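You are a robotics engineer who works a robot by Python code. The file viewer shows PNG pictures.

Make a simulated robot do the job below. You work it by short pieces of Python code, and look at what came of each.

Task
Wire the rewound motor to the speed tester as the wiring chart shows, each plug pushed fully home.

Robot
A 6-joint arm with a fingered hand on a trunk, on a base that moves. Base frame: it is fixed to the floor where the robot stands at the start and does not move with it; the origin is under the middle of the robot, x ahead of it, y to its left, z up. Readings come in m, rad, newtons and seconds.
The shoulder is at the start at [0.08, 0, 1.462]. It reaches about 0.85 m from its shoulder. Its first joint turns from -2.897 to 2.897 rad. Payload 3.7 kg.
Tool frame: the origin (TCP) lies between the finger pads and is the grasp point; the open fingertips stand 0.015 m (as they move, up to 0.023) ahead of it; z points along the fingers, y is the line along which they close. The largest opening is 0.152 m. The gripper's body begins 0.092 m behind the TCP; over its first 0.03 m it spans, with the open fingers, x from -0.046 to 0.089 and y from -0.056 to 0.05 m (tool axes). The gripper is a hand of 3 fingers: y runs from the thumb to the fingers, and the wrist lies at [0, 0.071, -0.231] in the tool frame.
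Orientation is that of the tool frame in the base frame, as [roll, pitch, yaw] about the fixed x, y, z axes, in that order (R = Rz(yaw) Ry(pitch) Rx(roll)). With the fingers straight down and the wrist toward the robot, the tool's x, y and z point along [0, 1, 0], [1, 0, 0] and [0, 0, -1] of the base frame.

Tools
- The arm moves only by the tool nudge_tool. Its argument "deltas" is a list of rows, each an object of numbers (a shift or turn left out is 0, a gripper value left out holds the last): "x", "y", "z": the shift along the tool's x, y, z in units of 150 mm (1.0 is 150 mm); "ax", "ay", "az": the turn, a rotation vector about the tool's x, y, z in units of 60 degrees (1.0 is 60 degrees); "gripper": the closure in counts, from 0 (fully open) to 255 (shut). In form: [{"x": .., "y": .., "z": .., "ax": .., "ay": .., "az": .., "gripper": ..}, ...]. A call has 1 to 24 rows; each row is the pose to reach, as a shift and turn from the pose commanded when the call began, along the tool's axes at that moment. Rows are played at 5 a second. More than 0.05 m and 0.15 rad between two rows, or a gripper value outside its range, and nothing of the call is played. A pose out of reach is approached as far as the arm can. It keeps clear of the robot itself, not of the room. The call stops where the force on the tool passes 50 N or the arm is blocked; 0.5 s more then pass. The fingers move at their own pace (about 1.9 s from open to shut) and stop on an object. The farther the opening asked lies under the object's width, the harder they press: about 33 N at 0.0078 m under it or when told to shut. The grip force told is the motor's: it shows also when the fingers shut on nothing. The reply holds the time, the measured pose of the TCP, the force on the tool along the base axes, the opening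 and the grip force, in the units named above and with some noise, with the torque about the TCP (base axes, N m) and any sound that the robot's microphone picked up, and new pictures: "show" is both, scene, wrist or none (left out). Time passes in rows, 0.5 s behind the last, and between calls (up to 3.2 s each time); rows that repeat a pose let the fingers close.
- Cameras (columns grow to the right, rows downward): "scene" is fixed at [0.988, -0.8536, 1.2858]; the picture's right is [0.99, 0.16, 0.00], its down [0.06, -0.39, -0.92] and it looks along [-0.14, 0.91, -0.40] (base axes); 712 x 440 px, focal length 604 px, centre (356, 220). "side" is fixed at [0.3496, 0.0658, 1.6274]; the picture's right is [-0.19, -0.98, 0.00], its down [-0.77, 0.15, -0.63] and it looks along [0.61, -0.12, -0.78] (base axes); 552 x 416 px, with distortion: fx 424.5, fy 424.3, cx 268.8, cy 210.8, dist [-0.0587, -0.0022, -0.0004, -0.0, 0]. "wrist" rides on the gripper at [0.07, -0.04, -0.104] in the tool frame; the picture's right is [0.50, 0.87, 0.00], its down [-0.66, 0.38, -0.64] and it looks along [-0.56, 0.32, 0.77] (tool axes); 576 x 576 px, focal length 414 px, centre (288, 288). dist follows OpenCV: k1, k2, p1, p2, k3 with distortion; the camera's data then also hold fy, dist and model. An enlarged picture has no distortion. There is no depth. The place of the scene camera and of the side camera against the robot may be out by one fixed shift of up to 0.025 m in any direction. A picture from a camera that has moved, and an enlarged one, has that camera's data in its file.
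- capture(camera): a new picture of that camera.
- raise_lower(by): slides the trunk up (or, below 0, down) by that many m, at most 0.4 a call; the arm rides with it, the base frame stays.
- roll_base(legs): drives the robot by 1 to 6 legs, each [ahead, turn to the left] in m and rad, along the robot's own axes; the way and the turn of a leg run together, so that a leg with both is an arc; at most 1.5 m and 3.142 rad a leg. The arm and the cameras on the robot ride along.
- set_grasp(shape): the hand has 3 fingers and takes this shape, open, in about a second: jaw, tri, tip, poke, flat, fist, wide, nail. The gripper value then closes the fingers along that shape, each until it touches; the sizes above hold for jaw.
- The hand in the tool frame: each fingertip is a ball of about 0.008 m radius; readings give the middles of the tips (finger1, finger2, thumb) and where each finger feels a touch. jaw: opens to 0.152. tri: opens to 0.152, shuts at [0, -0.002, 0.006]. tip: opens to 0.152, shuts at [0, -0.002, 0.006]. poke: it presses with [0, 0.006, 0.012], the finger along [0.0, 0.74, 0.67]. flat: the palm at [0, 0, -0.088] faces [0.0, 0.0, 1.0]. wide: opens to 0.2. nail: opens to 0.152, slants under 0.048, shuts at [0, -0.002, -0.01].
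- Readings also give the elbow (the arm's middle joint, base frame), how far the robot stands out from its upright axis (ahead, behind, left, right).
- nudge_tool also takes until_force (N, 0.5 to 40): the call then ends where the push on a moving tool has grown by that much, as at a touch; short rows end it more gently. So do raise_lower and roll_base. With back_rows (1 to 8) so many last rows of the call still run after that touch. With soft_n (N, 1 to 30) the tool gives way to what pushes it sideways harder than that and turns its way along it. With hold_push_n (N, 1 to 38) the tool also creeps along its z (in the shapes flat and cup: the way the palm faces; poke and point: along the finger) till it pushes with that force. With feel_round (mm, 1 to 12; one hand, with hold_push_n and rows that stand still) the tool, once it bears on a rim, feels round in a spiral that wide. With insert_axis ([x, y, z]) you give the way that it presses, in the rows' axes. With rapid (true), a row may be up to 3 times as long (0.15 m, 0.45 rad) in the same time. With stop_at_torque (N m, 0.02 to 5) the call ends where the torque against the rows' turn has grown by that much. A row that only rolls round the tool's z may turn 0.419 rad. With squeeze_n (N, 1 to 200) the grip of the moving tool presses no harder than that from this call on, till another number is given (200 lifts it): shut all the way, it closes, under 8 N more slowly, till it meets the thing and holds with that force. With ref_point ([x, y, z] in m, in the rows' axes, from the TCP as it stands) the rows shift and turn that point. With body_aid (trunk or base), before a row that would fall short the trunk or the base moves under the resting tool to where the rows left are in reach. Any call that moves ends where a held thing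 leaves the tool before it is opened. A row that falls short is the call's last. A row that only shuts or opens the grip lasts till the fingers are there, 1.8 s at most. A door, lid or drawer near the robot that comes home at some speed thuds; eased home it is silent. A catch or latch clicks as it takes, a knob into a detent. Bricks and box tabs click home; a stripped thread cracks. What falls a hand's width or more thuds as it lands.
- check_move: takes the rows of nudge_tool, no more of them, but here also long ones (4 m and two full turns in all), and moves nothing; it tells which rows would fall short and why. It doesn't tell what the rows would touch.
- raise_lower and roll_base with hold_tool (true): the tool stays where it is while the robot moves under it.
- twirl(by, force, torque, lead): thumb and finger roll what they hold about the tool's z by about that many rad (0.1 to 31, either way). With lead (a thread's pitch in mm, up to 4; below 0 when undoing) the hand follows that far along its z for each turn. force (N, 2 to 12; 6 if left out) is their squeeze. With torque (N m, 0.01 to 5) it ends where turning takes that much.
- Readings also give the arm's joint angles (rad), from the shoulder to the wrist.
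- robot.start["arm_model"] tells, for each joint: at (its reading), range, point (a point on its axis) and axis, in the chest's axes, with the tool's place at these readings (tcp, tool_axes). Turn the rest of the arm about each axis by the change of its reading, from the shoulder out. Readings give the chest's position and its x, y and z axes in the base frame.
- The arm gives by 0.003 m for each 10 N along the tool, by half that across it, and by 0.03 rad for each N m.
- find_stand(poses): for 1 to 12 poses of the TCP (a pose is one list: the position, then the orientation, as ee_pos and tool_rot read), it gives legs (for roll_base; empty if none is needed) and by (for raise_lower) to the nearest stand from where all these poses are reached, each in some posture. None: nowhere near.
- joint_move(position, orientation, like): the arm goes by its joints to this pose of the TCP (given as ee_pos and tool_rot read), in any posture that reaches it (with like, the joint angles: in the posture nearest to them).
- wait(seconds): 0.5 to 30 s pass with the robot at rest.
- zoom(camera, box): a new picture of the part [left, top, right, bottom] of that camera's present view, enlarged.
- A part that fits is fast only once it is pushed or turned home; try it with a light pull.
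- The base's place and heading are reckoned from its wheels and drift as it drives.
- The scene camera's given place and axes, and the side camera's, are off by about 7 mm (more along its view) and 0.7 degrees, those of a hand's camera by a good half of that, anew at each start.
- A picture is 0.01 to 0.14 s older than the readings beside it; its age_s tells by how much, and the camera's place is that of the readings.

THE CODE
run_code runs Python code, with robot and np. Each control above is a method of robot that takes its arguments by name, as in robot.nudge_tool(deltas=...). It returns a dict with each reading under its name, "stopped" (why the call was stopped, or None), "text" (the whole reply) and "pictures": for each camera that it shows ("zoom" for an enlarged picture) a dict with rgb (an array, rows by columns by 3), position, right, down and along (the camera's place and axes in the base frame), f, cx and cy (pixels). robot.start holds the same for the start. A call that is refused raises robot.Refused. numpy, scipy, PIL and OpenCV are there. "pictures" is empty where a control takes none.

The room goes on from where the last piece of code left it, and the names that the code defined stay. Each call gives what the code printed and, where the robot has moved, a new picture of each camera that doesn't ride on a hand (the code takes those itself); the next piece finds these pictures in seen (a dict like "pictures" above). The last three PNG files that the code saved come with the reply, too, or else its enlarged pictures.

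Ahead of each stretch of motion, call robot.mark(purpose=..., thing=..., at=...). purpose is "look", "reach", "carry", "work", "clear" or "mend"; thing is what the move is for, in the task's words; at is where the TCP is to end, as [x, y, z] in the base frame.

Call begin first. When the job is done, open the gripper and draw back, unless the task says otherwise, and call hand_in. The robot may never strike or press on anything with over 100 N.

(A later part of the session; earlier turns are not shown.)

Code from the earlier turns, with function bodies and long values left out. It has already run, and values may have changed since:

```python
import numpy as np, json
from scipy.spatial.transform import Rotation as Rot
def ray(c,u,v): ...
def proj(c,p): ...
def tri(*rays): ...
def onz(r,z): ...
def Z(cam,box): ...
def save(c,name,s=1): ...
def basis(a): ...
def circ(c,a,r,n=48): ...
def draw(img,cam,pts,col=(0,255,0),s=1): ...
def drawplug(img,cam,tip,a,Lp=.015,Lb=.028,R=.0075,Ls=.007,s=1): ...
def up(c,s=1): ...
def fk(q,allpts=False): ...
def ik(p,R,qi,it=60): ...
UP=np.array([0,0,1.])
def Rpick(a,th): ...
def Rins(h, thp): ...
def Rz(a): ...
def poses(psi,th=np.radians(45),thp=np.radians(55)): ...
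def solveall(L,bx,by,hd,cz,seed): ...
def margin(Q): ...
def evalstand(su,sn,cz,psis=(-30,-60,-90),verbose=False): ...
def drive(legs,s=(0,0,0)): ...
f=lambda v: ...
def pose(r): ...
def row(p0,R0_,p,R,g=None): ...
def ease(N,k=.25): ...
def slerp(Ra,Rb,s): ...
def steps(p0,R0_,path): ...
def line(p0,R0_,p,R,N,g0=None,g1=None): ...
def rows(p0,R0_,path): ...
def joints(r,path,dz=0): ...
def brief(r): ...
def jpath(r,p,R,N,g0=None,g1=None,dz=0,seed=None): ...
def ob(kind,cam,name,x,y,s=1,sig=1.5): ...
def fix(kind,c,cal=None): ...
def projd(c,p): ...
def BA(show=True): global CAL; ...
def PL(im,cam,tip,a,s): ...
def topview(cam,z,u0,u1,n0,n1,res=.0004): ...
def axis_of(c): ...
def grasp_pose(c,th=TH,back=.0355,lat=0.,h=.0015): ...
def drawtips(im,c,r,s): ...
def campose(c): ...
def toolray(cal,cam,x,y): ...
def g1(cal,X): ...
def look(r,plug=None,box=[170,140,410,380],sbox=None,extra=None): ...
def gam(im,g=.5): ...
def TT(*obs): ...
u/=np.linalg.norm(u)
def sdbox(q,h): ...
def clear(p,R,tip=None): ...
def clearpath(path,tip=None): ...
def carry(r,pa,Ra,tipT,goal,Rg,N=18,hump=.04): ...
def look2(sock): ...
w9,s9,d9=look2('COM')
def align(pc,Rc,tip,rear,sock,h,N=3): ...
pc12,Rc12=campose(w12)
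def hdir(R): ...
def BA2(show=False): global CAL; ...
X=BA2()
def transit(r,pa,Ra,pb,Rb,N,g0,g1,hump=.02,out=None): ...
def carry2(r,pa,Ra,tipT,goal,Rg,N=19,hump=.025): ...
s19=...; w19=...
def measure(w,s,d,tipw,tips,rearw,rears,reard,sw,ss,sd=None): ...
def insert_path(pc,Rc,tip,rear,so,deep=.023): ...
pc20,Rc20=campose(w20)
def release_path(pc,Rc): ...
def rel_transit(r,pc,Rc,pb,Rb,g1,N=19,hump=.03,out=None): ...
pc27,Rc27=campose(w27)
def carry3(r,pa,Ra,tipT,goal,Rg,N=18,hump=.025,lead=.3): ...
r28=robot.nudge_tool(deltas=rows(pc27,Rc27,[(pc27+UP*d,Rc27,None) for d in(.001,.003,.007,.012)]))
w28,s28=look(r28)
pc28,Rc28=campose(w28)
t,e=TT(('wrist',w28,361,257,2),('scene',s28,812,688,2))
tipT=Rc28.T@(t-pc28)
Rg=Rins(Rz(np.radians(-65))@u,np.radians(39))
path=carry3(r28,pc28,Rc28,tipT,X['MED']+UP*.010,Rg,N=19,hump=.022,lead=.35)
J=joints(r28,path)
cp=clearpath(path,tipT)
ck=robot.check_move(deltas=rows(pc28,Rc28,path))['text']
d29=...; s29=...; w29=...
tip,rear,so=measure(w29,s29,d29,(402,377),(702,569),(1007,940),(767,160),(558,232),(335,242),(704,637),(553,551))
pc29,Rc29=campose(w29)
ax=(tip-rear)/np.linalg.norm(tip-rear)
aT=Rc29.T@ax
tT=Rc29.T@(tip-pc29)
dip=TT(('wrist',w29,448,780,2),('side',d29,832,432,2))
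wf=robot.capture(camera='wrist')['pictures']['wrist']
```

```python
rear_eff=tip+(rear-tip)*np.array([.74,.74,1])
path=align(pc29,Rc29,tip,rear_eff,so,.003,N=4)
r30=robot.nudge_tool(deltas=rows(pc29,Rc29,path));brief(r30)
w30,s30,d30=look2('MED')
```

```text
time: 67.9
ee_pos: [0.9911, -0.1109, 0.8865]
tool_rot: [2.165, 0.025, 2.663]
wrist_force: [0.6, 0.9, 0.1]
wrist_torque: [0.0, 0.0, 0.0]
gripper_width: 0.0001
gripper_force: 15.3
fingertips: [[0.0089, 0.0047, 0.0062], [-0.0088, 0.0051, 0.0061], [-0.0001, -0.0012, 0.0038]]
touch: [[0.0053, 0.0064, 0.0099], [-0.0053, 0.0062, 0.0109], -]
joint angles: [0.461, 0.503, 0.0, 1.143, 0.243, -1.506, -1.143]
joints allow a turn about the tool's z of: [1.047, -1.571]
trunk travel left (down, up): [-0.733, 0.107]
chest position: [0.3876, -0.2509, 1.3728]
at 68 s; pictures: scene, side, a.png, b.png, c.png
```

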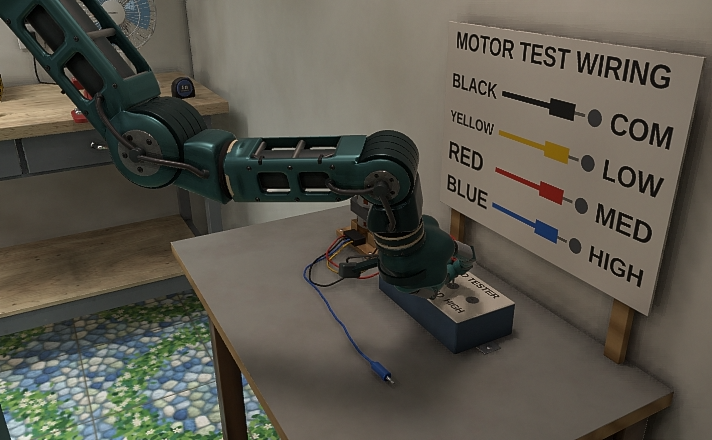

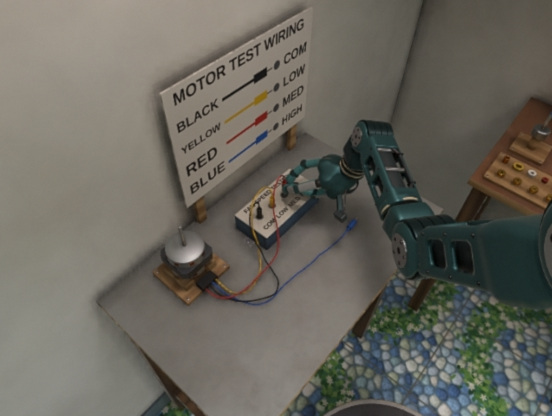

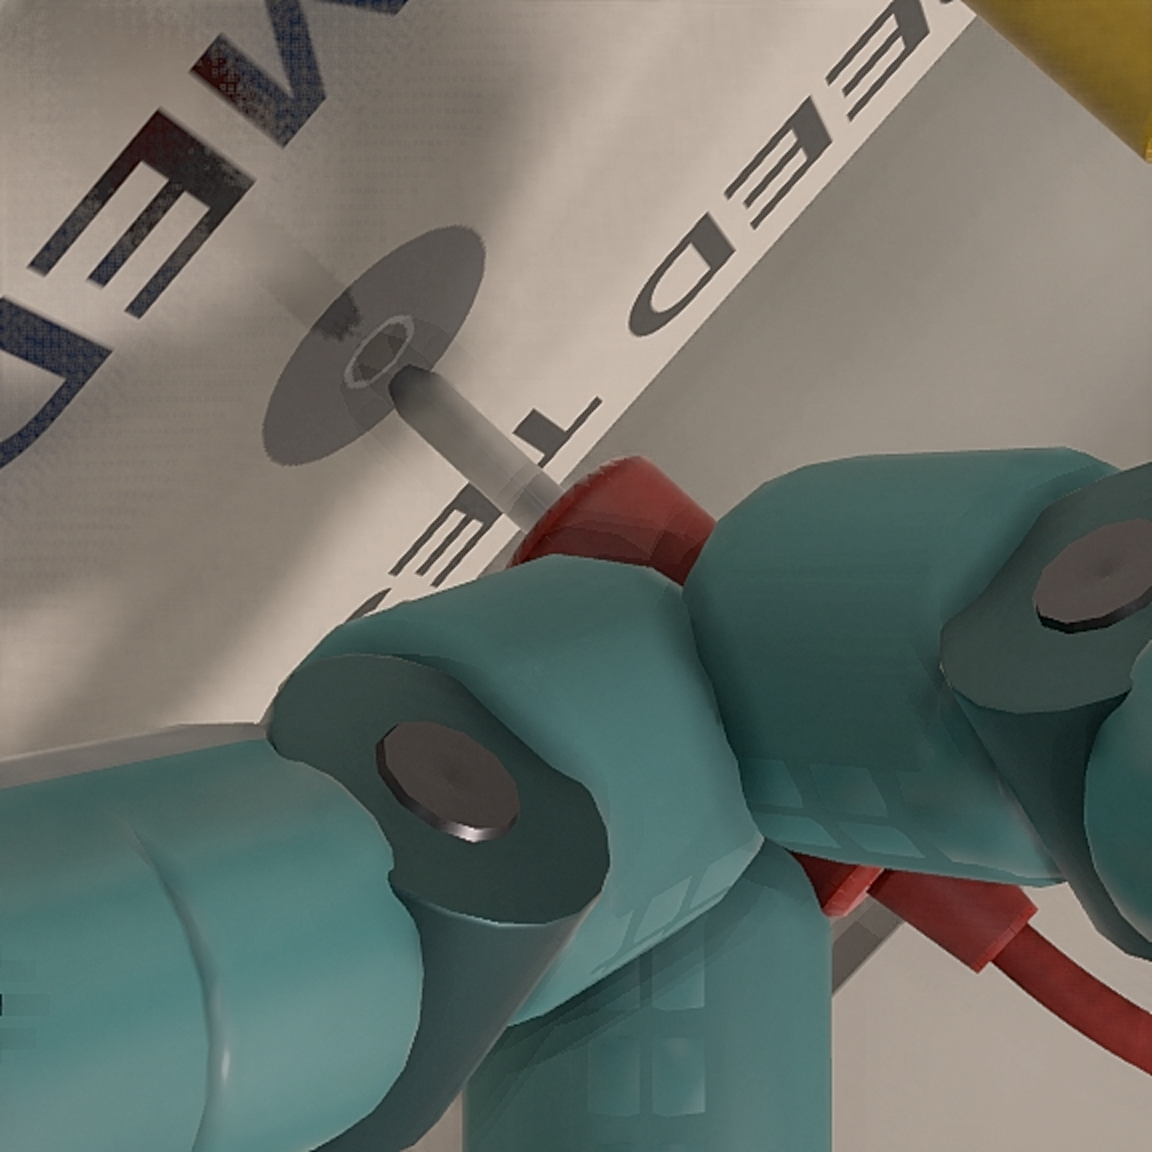

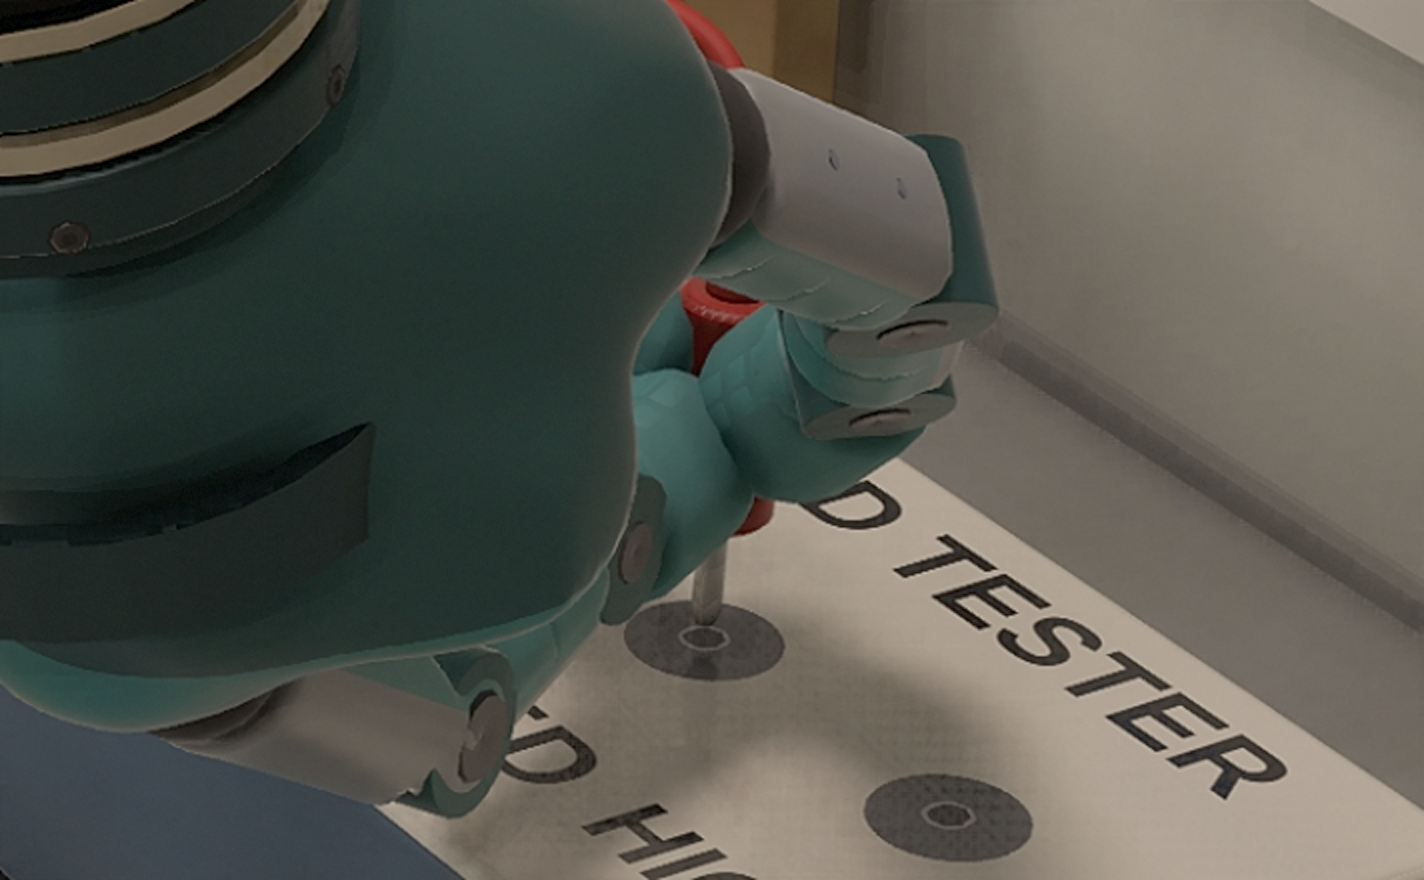

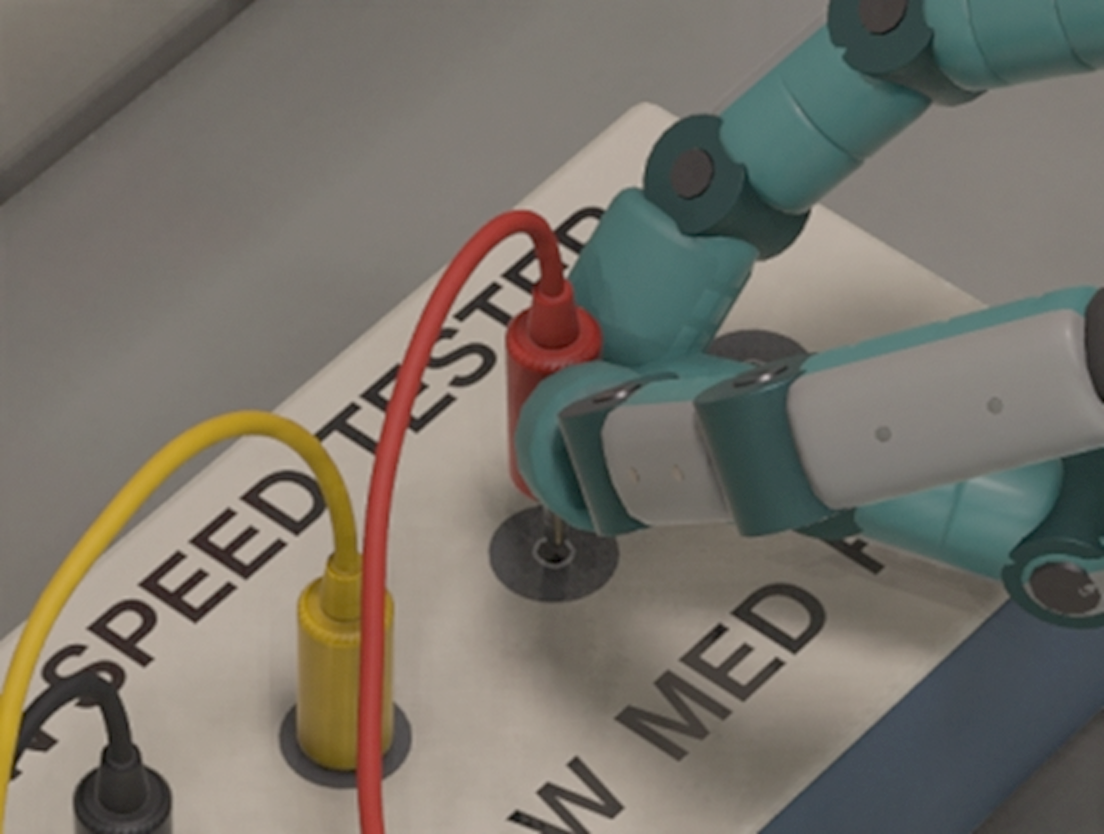

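```python
tip,e1=TT(('wrist',w30,402,377,2),('scene',s30,706,623,2));so,e2=TT(('wrist',w30,380,351,2),('scene',s30,704,637,2));print(tip-so,e1,e2)
pc30,Rc30=campose(w30);off=(so-tip)*[1,1,0];axw=Rc30@aT;print(axw);hh=(tip-so)[2]
ds=list(np.arange(.002,hh+.0125,.0024))+list(np.linspace(hh+.014,hh+.023,6))
path=[(pc30+off-UP*d+axw*[1,1,0]*np.clip(d-hh,0,.012),Rc30,None) for d in ds]
robot.mark(purpose='work',thing='red plug',at=[float(x) for x in pc30+off-UP*(hh+.0155)])
r31=robot.nudge_tool(deltas=rows(pc30,Rc30,path),until_force=16);brief(r31)
w31,s31,d31=look2('MED');pc31,Rc31=campose(w31);print(pc31-pc30,path[-1][0]-pc30)
```

```text
[ 0.0001 -0.0002  0.002 ] [np.float64(0.00029014814082977146), np.float64(0.0002901481408297369)] [np.float64(0.00037737480132781593), np.float64(0.0003773748013280343)]
[-0.0191 -0.0281 -0.9994]
time: 70.7
ee_pos: [0.992, -0.1117, 0.8691]
tool_rot: [2.167, 0.031, 2.659]
wrist_force: [-0.9, -1.6, 11.1]
wrist_torque: [-0.33, 0.12, -0.02]
gripper_width: 0.0
gripper_force: 15.1
fingertips: [[0.0089, 0.0047, 0.0062], [-0.0088, 0.0051, 0.0061], [-0.0001, -0.0012, 0.0038]]
touch: [-, -, [0.0005, -0.0362, -0.0238]]
joint angles: [0.459, 0.51, 0.0, 1.054, 0.239, -1.424, -1.161]
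joints allow a turn about the tool's z of: [0.873, -1.571]
trunk travel left (down, up): [-0.733, 0.107]
chest position: [0.3857, -0.2524, 1.3731]
[-0.0017 -0.0011 -0.0187] [-0.0004 -0.0001 -0.025 ]
at 71 s; pictures: scene, side, a.png, b.png, c.png
```

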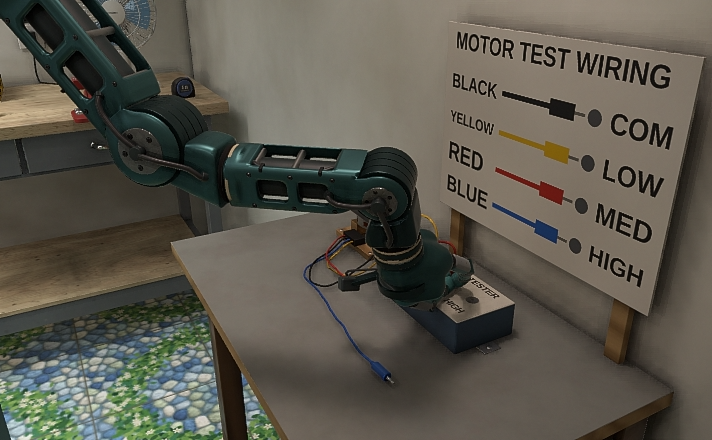

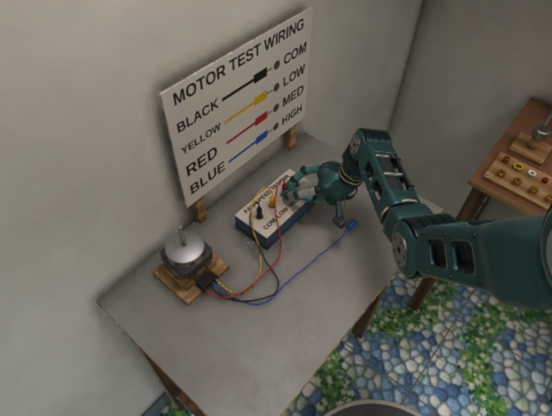

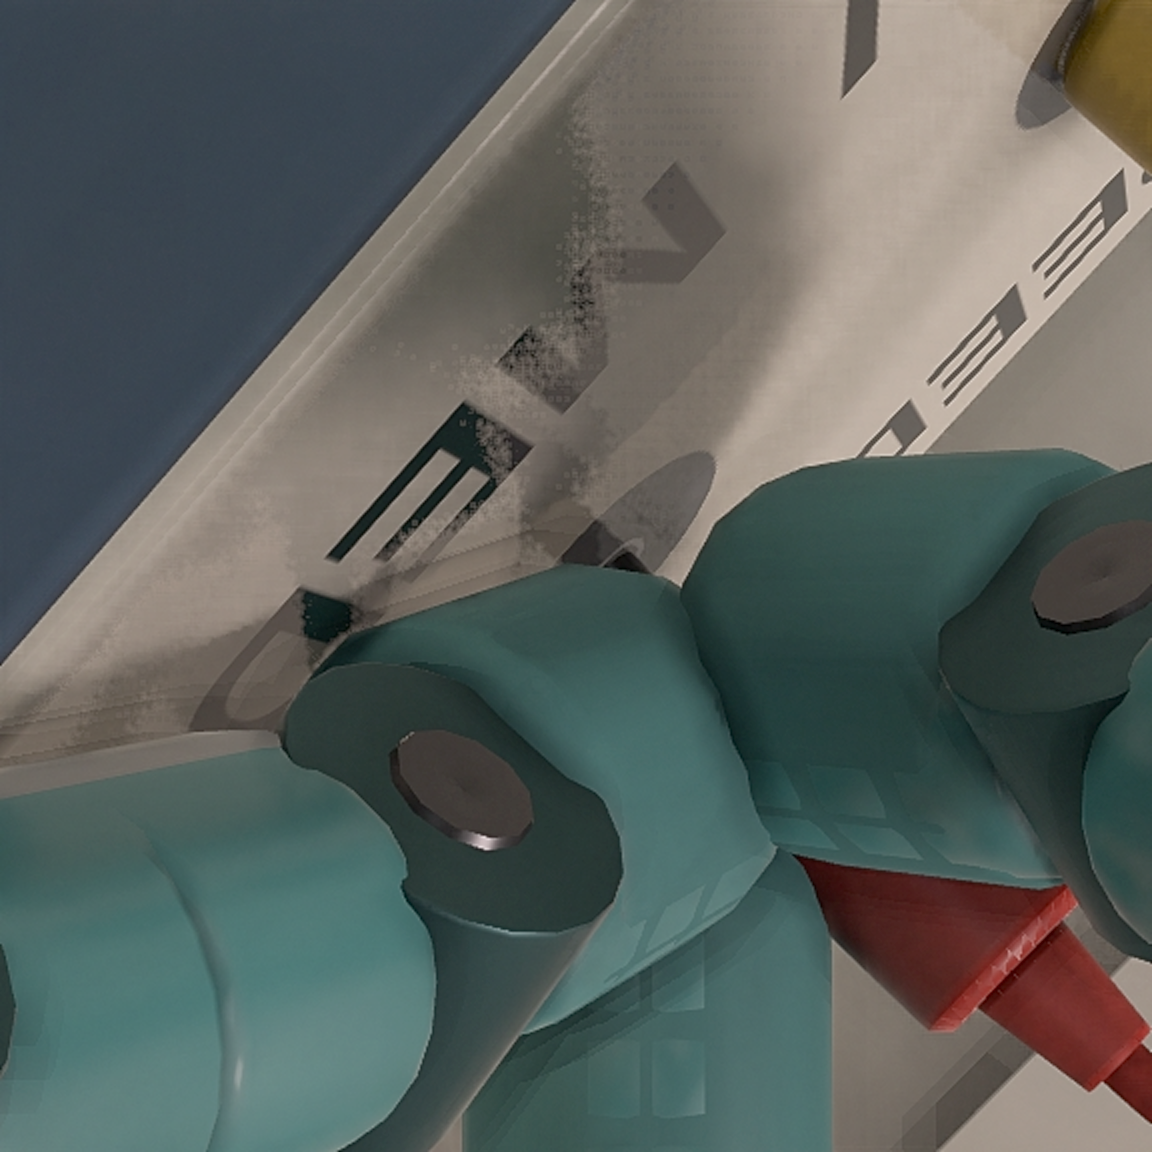

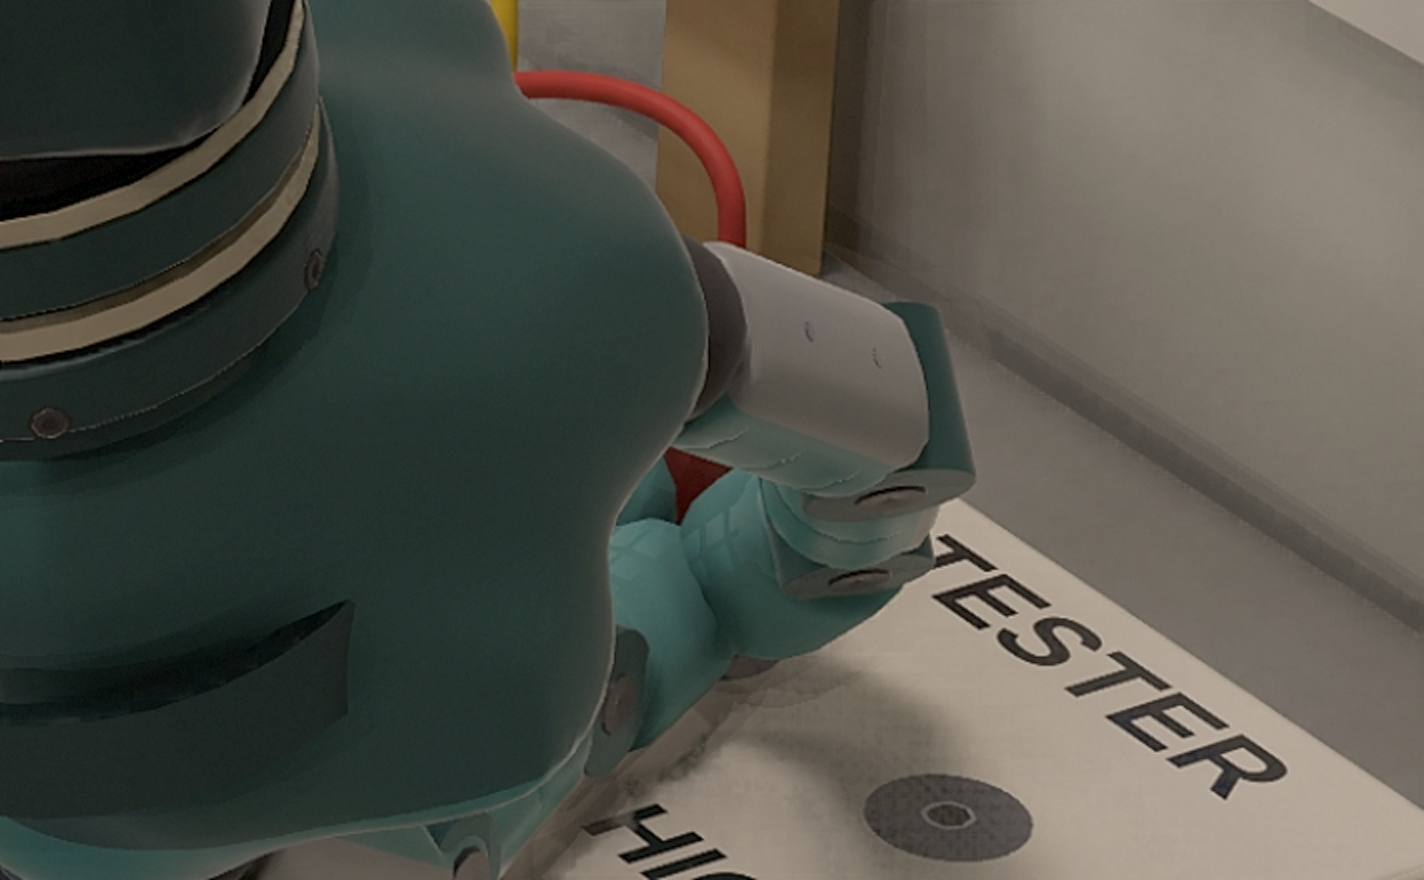

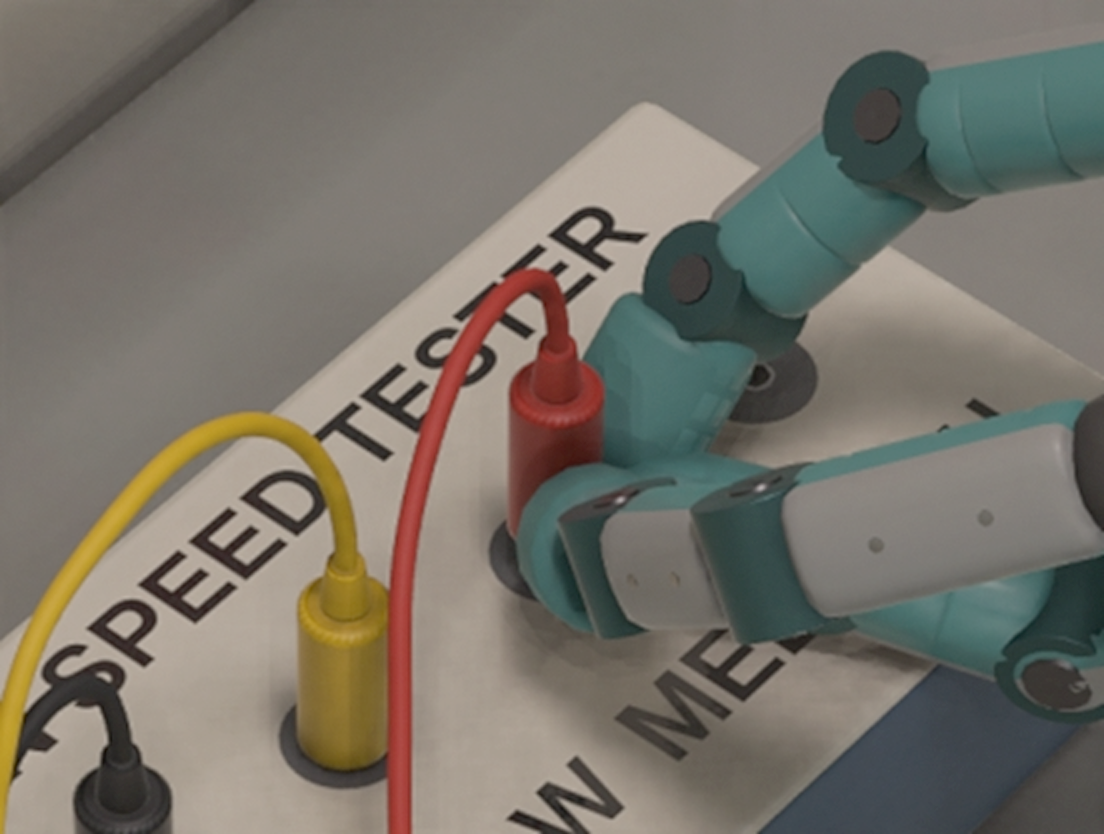

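```python
rear,e=TT(('wrist',w31,1121,1057,2),('side',d31,556,349,2));so,e2=TT(('wrist',w31,612,566,2),('side',d31,553,551,2));print(rear-so,e,e2,so-X['MED'])
gap=(rear-so)[2]-.0364;print('gap',gap)
cmdp,cmdR=path[-1][0],Rc30
thp=np.radians(43);Rn=Rins(Rz(np.radians(-65))@u,thp);D=.0048
cT=np.array([0,.0055+D*np.sin(thp),.0055+D*np.cos(thp)])
cW=X['MED']+(rear-so)*.7*np.array([1,1,0])+UP*(gap+.0215);pn=cW-Rn@cT;h=hdir(Rn)
print(pn-pc31,(pn-pc31)@h)
path=[(cmdp+UP*.007,cmdR,255),(pn+h*.008-UP*.004,slerp(cmdR,Rn,.5),240),(pn+h*.008,Rn,220),(pn+h*.004,Rn,220),(pn,Rn,220)]
print(steps(cmdp,cmdR,path),clearpath(path[1:]))
robot.mark(purpose='mend',thing='red plug',at=[float(x) for x in pn])
r32=robot.nudge_tool(deltas=rows(cmdp,cmdR,path));brief(r32)
w32,s32,d32=look2('MED');pc32,Rc32=campose(w32);print(pc32-pn)
```

```text
[-0.0001  0.0006  0.0418] [np.float64(0.00048757840380857486), np.float64(0.000487578403808692)] [np.float64(1.5757910002900564e-05), np.float64(1.5757910002802796e-05)] [ 0.0005  0.0001 -0.0003]
gap 0.005369117529134368
[0.0022 0.0055 0.0109] -0.005910688407046048
(np.float64(0.007332171421927097), 0.08057521308352829) {'table': (0.053, 'thumb', 0), 'box': (0.0064, 'thumb', 0), 'chart': (0.0972, 'finger', 3), 'motor': (0.1755, 'finger', 3), 'COM': (0.0511, 'finger', 3), 'LOW': (0.0128, 'finger', 3)}
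time: 72.2
ee_pos: [0.9917, -0.1064, 0.8814]
tool_rot: [2.317, 0.0, 2.659]
wrist_force: [-1.4, 0.2, -1.1]
wrist_torque: [0.01, -0.02, 0.02]
gripper_width: 0.0215
gripper_force: 0.0
fingertips: [[0.0153, 0.0099, 0.006], [-0.0177, 0.0104, 0.0071], [-0.0001, -0.0187, 0.0062]]
joint angles: [0.398, 0.567, 0.0, 1.082, 0.112, -1.59, -1.072]
joints allow a turn about the tool's z of: [1.047, -1.745]
trunk travel left (down, up): [-0.733, 0.107]
chest position: [0.3863, -0.2511, 1.3717]
[ 0.0002 -0.0004  0.0035]
at 72 s; pictures: scene, side, a.png, b.png, c.png
```

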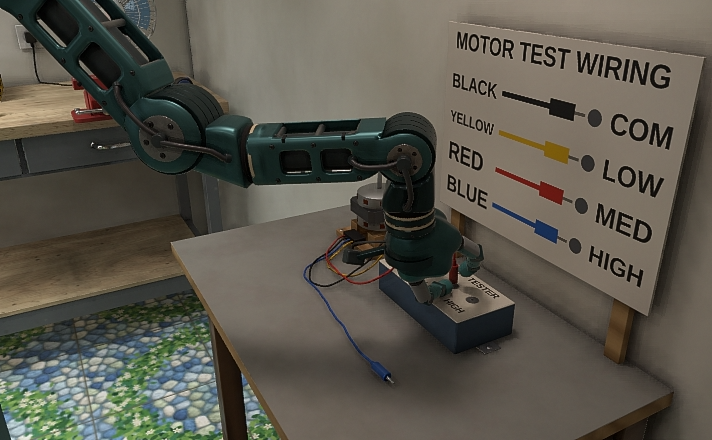

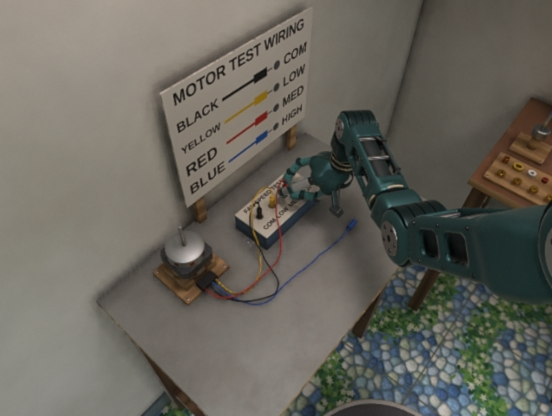

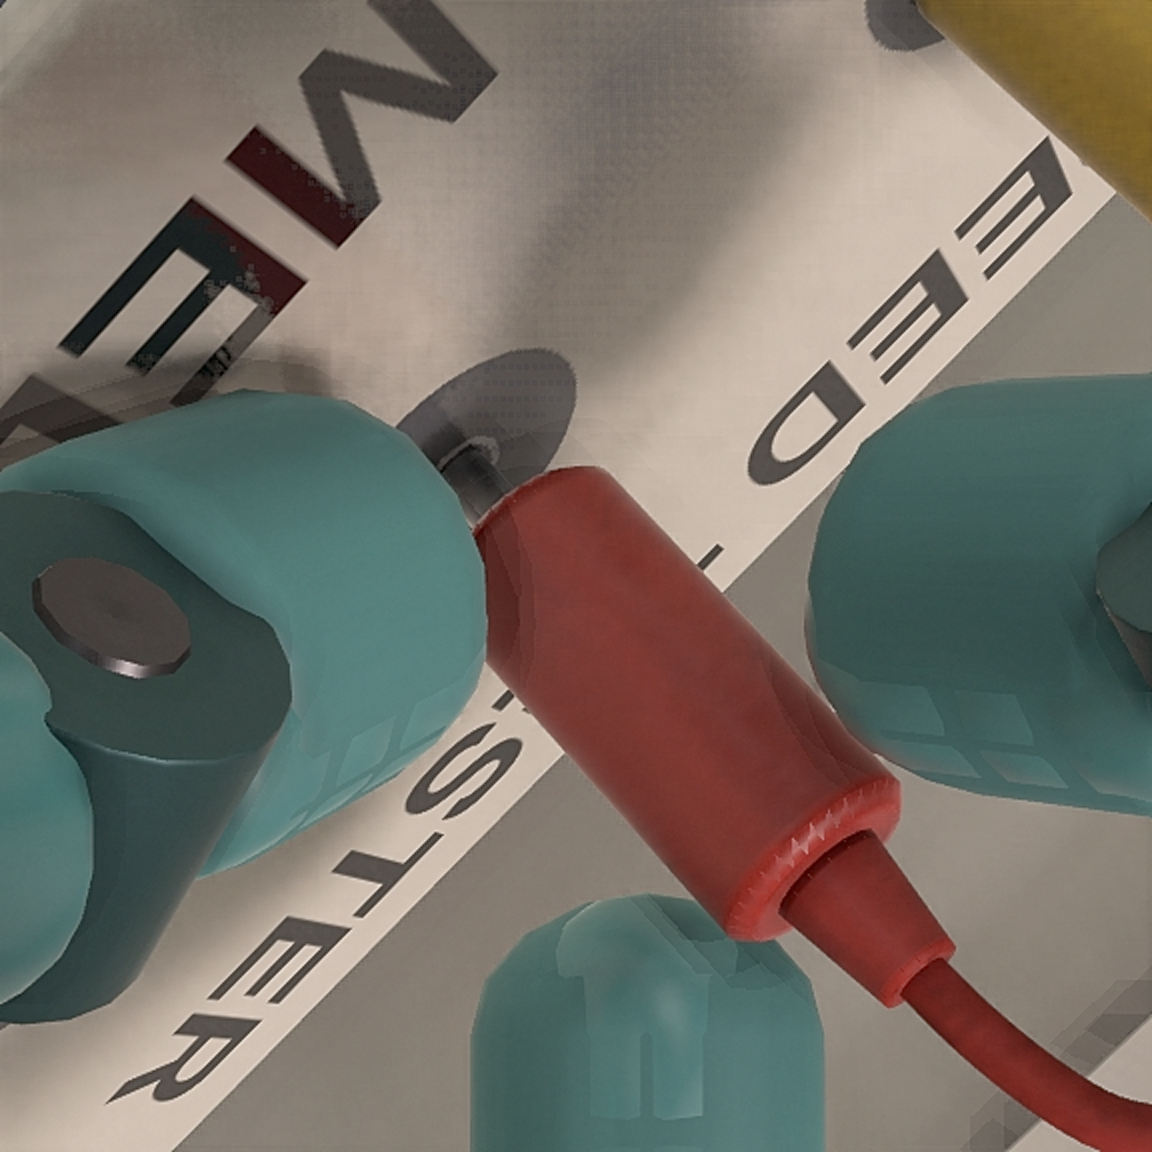

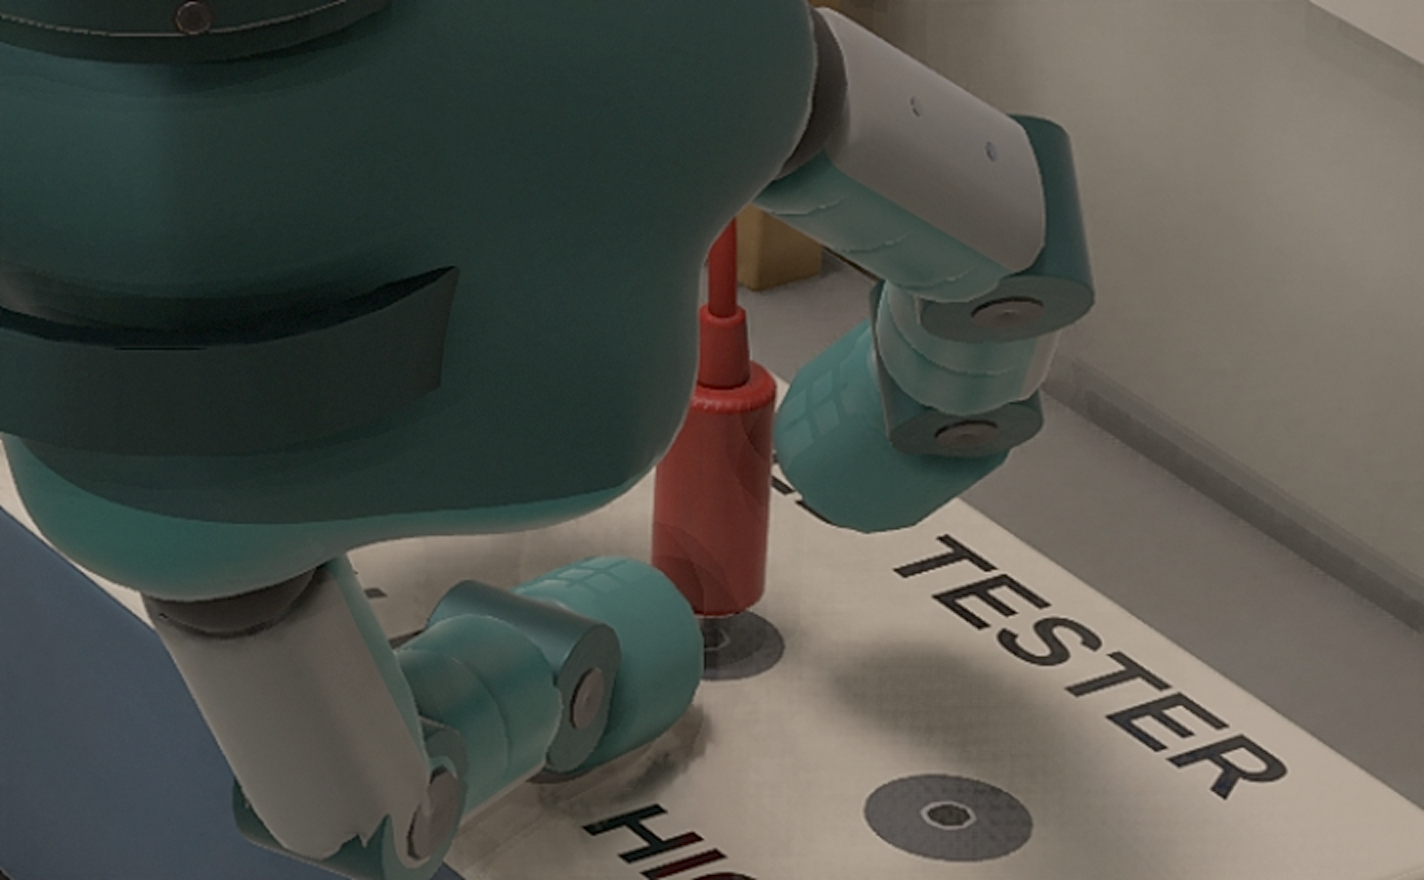

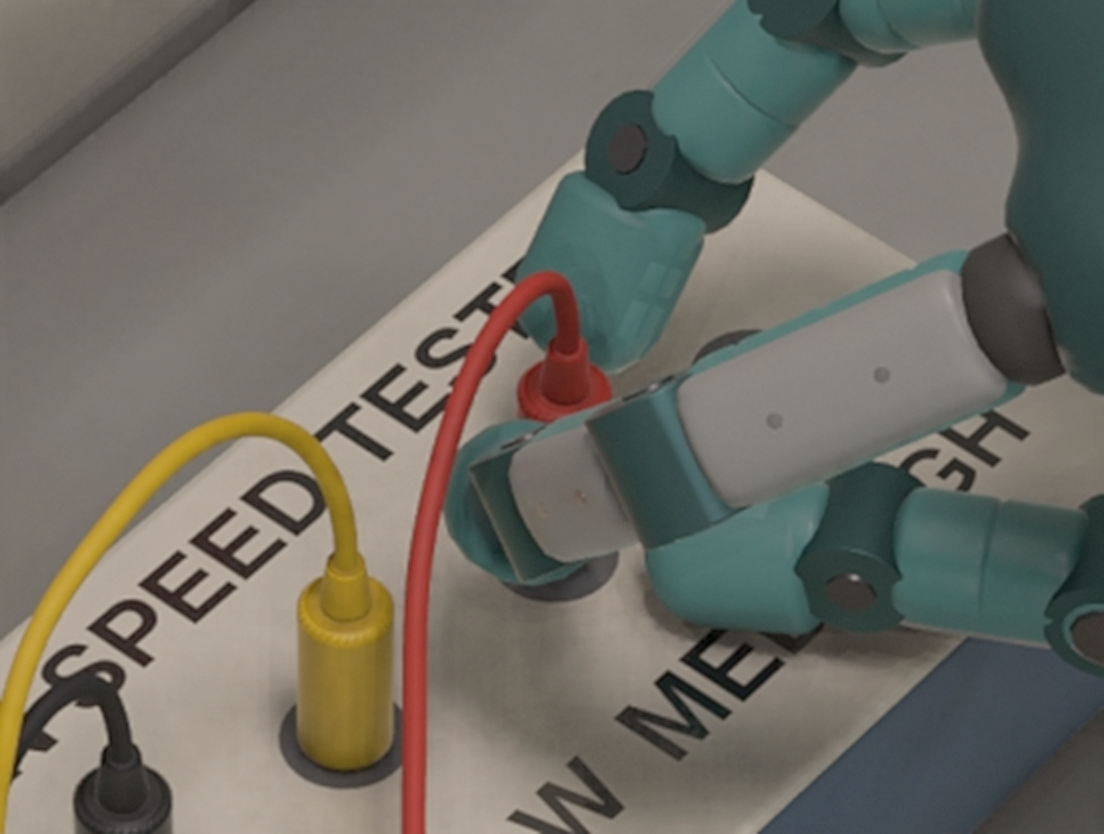

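```python
rear,e=TT(('wrist',w32,921,974,2),('scene',s32,724,315,2));so,e2=TT(('wrist',w32,468,464,2),('scene',s32,704,637,2));print(rear-so,e,e2)
axp=(so-rear)/np.linalg.norm(so-rear);cW=rear+axp*.0158   # 20.5 mm behind the front face
now=pc32+Rc32@cT;d=cW-now;print('move',d,d@hdir(Rc32),d@Rc32[:,0])
robot.mark(purpose='mend',thing='red plug',at=[float(x) for x in pc32+d])
path=[(pc32+d,Rc32,226),(pc32+d,Rc32,255)]+[(pc32+d,Rc32,255)]*3
r33=robot.nudge_tool(deltas=rows(pc32,Rc32,path),squeeze_n=25);brief(r33)
w33,s33,d33=look2('MED');pc33,Rc33=campose(w33);print(pc33-pc32)
```

```text
[-0.0003 -0.0012  0.0419] [np.float64(0.0007123397088804718), np.float64(0.0007123397088807099)] [np.float64(0.0005155301514315667), np.float64(0.0005155301514314544)]
move [-0.0004 -0.0012 -0.0033] 0.0012324495689308283 -0.00014305958040841123
time: 74.7
ee_pos: [0.9917, -0.1078, 0.8762]
tool_rot: [2.316, 0.0, 2.658]
wrist_force: [-0.5, -1.2, 1.3]
mean force: [-0.17, -0.87, 0.74]
wrist_torque: [0.03, 0.02, 0.03]
gripper_width: 0.0053
gripper_force: 25.4
fingertips: [[0.01, 0.0051, 0.0037], [-0.0093, 0.0062, 0.0042], [-0.0003, 0.0007, 0.0021]]
touch: [[0.0067, 0.0066, 0.0099], [-0.0057, 0.0068, 0.0105], -]
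joint angles: [0.401, 0.567, 0.0, 1.066, 0.112, -1.573, -1.077]
joints allow a turn about the tool's z of: [0.873, -1.745]
trunk travel left (down, up): [-0.733, 0.107]
chest position: [0.3861, -0.2513, 1.3717]
[-0.0015 -0.002  -0.0057]
at 75 s; pictures: scene, side, a.png, b.png, c.png
```

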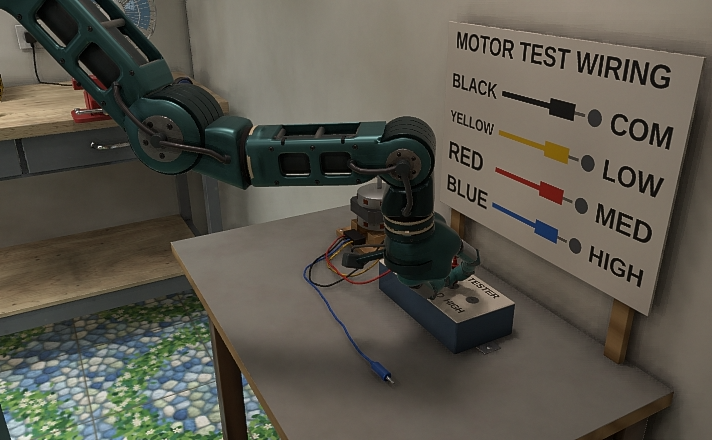

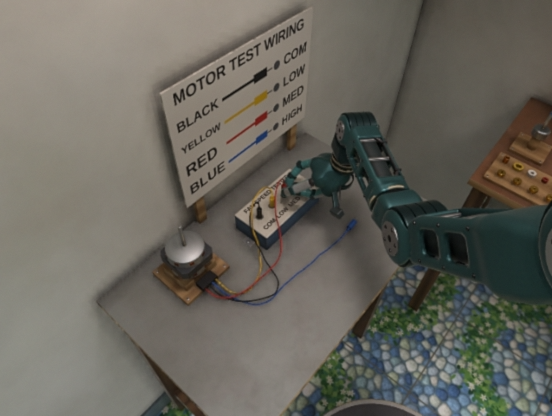

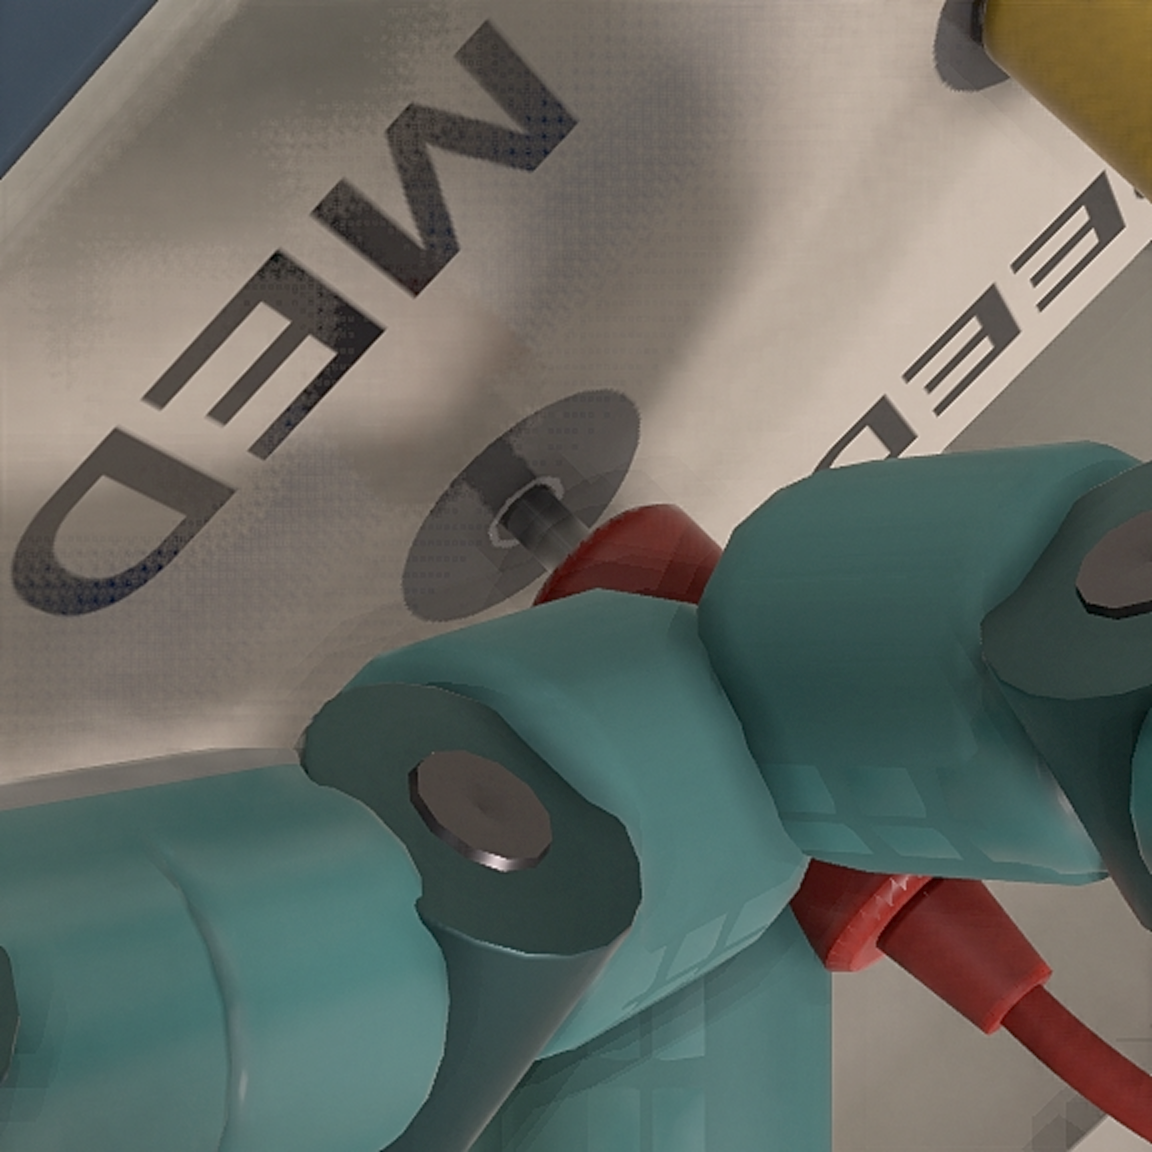

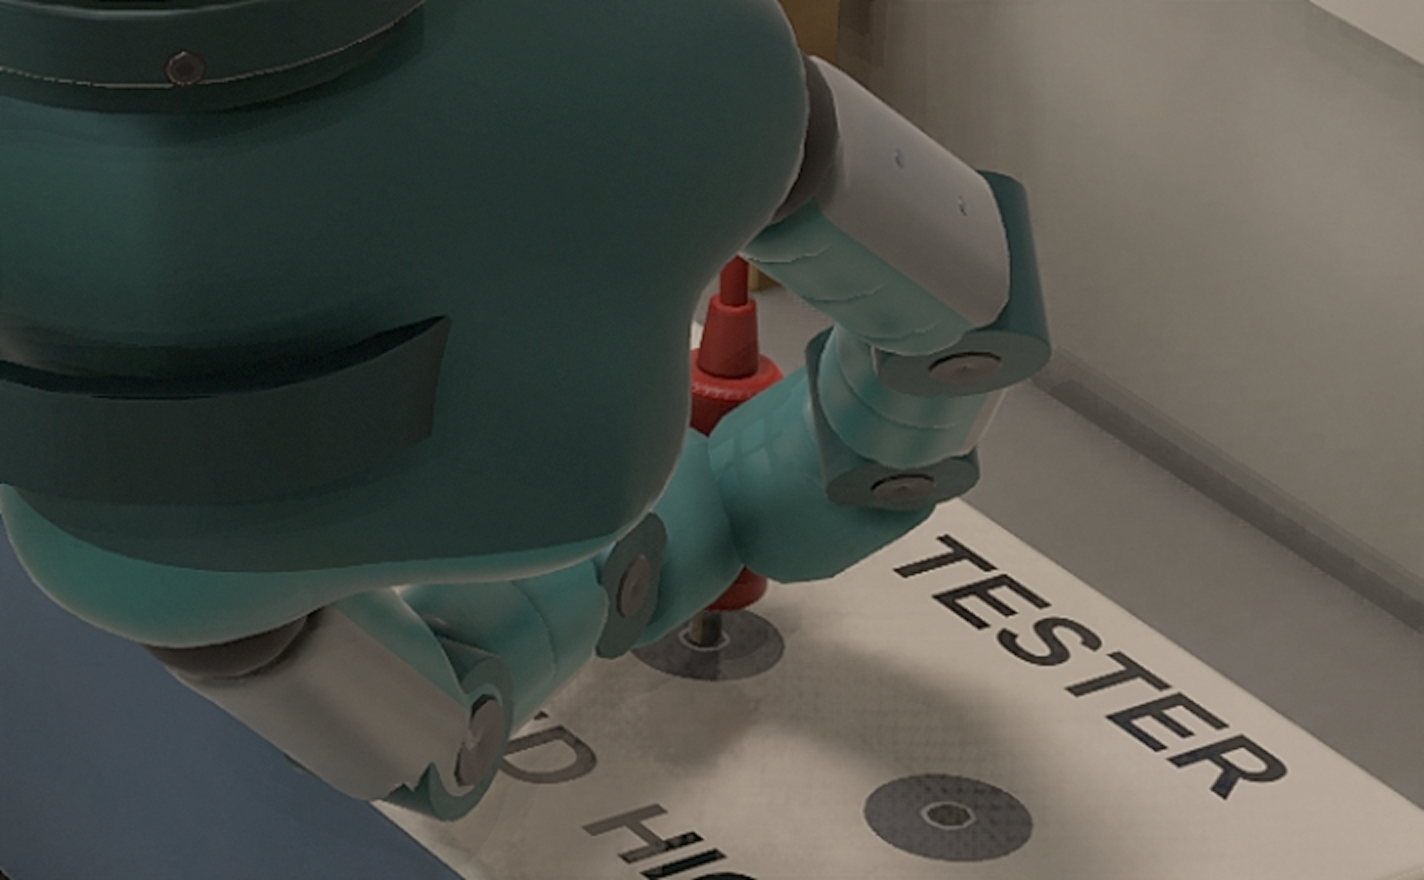

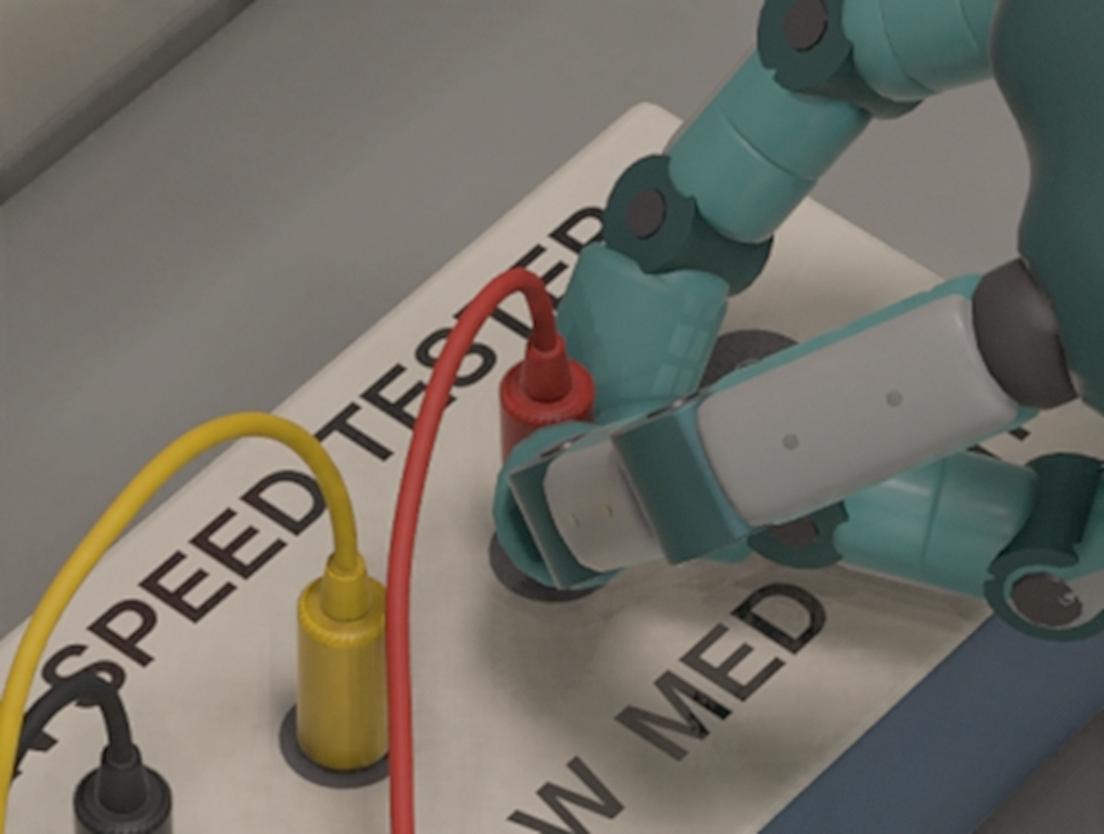

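```python
def inhand(w,tipW,rearW):
    p,R=campose(w);t_=R.T@(tipW-p);r_=R.T@(rearW-p);a_=(t_-r_)/np.linalg.norm(t_-r_)
    c_=r_-a_*((r_-np.array([0,.0055,.0055]))@a_);print('axis at fingers',c_,'D',np.linalg.norm((c_-[0,.0055,.0055])[1:]),'from rear',np.linalg.norm(r_-c_),'angle',np.degrees(np.arctan2(a_[2],-a_[1])))
rear,e=TT(('wrist',w33,1020,1002,2),('scene',s33,733,303,2));so,e2=TT(('wrist',w33,527,512,2),('scene',s33,704,637,2));print(rear-so,e,e2)
inhand(w33,so,rear)
inhand(w32,TT(('wrist',w32,468,464,2),('scene',s32,704,637,2))[0],TT(('wrist',w32,921,974,2),('scene',s32,724,315,2))[0])
print(clear(pc33-UP*.0075,Rc33),clear(pc31,Rc31))
```

```text
[0.0009 0.0023 0.0418] [np.float64(5.257058090020332e-05), np.float64(5.2570580900222645e-05)] [np.float64(0.00033447370755662273), np.float64(0.00033447370755681897)]
axis at fingers [-0.0001  0.0106  0.0117] D 0.008043837220649646 from rear 0.017721691150984726 angle 39.33485732052592
axis at fingers [-0.0002  0.0079  0.008 ] D 0.0034738202135776546 from rear 0.012405388266903357 angle 44.248712791873146
{'table': (0.0517, 'thumb'), 'box': (0.0023, 'thumb'), 'chart': (0.0999, 'finger'), 'motor': (0.1774, 'finger'), 'COM': (0.0526, 'finger'), 'LOW': (0.0143, 'finger')} {'table': (0.0415, 'thumb'), 'box': (-0.0035, 'thumb'), 'chart': (0.1055, 'finger'), 'motor': (0.182, 'finger'), 'COM': (0.0571, 'finger'), 'LOW': (0.0203, 'finger')}
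at 75 s; pictures: none, as the robot has not moved
```

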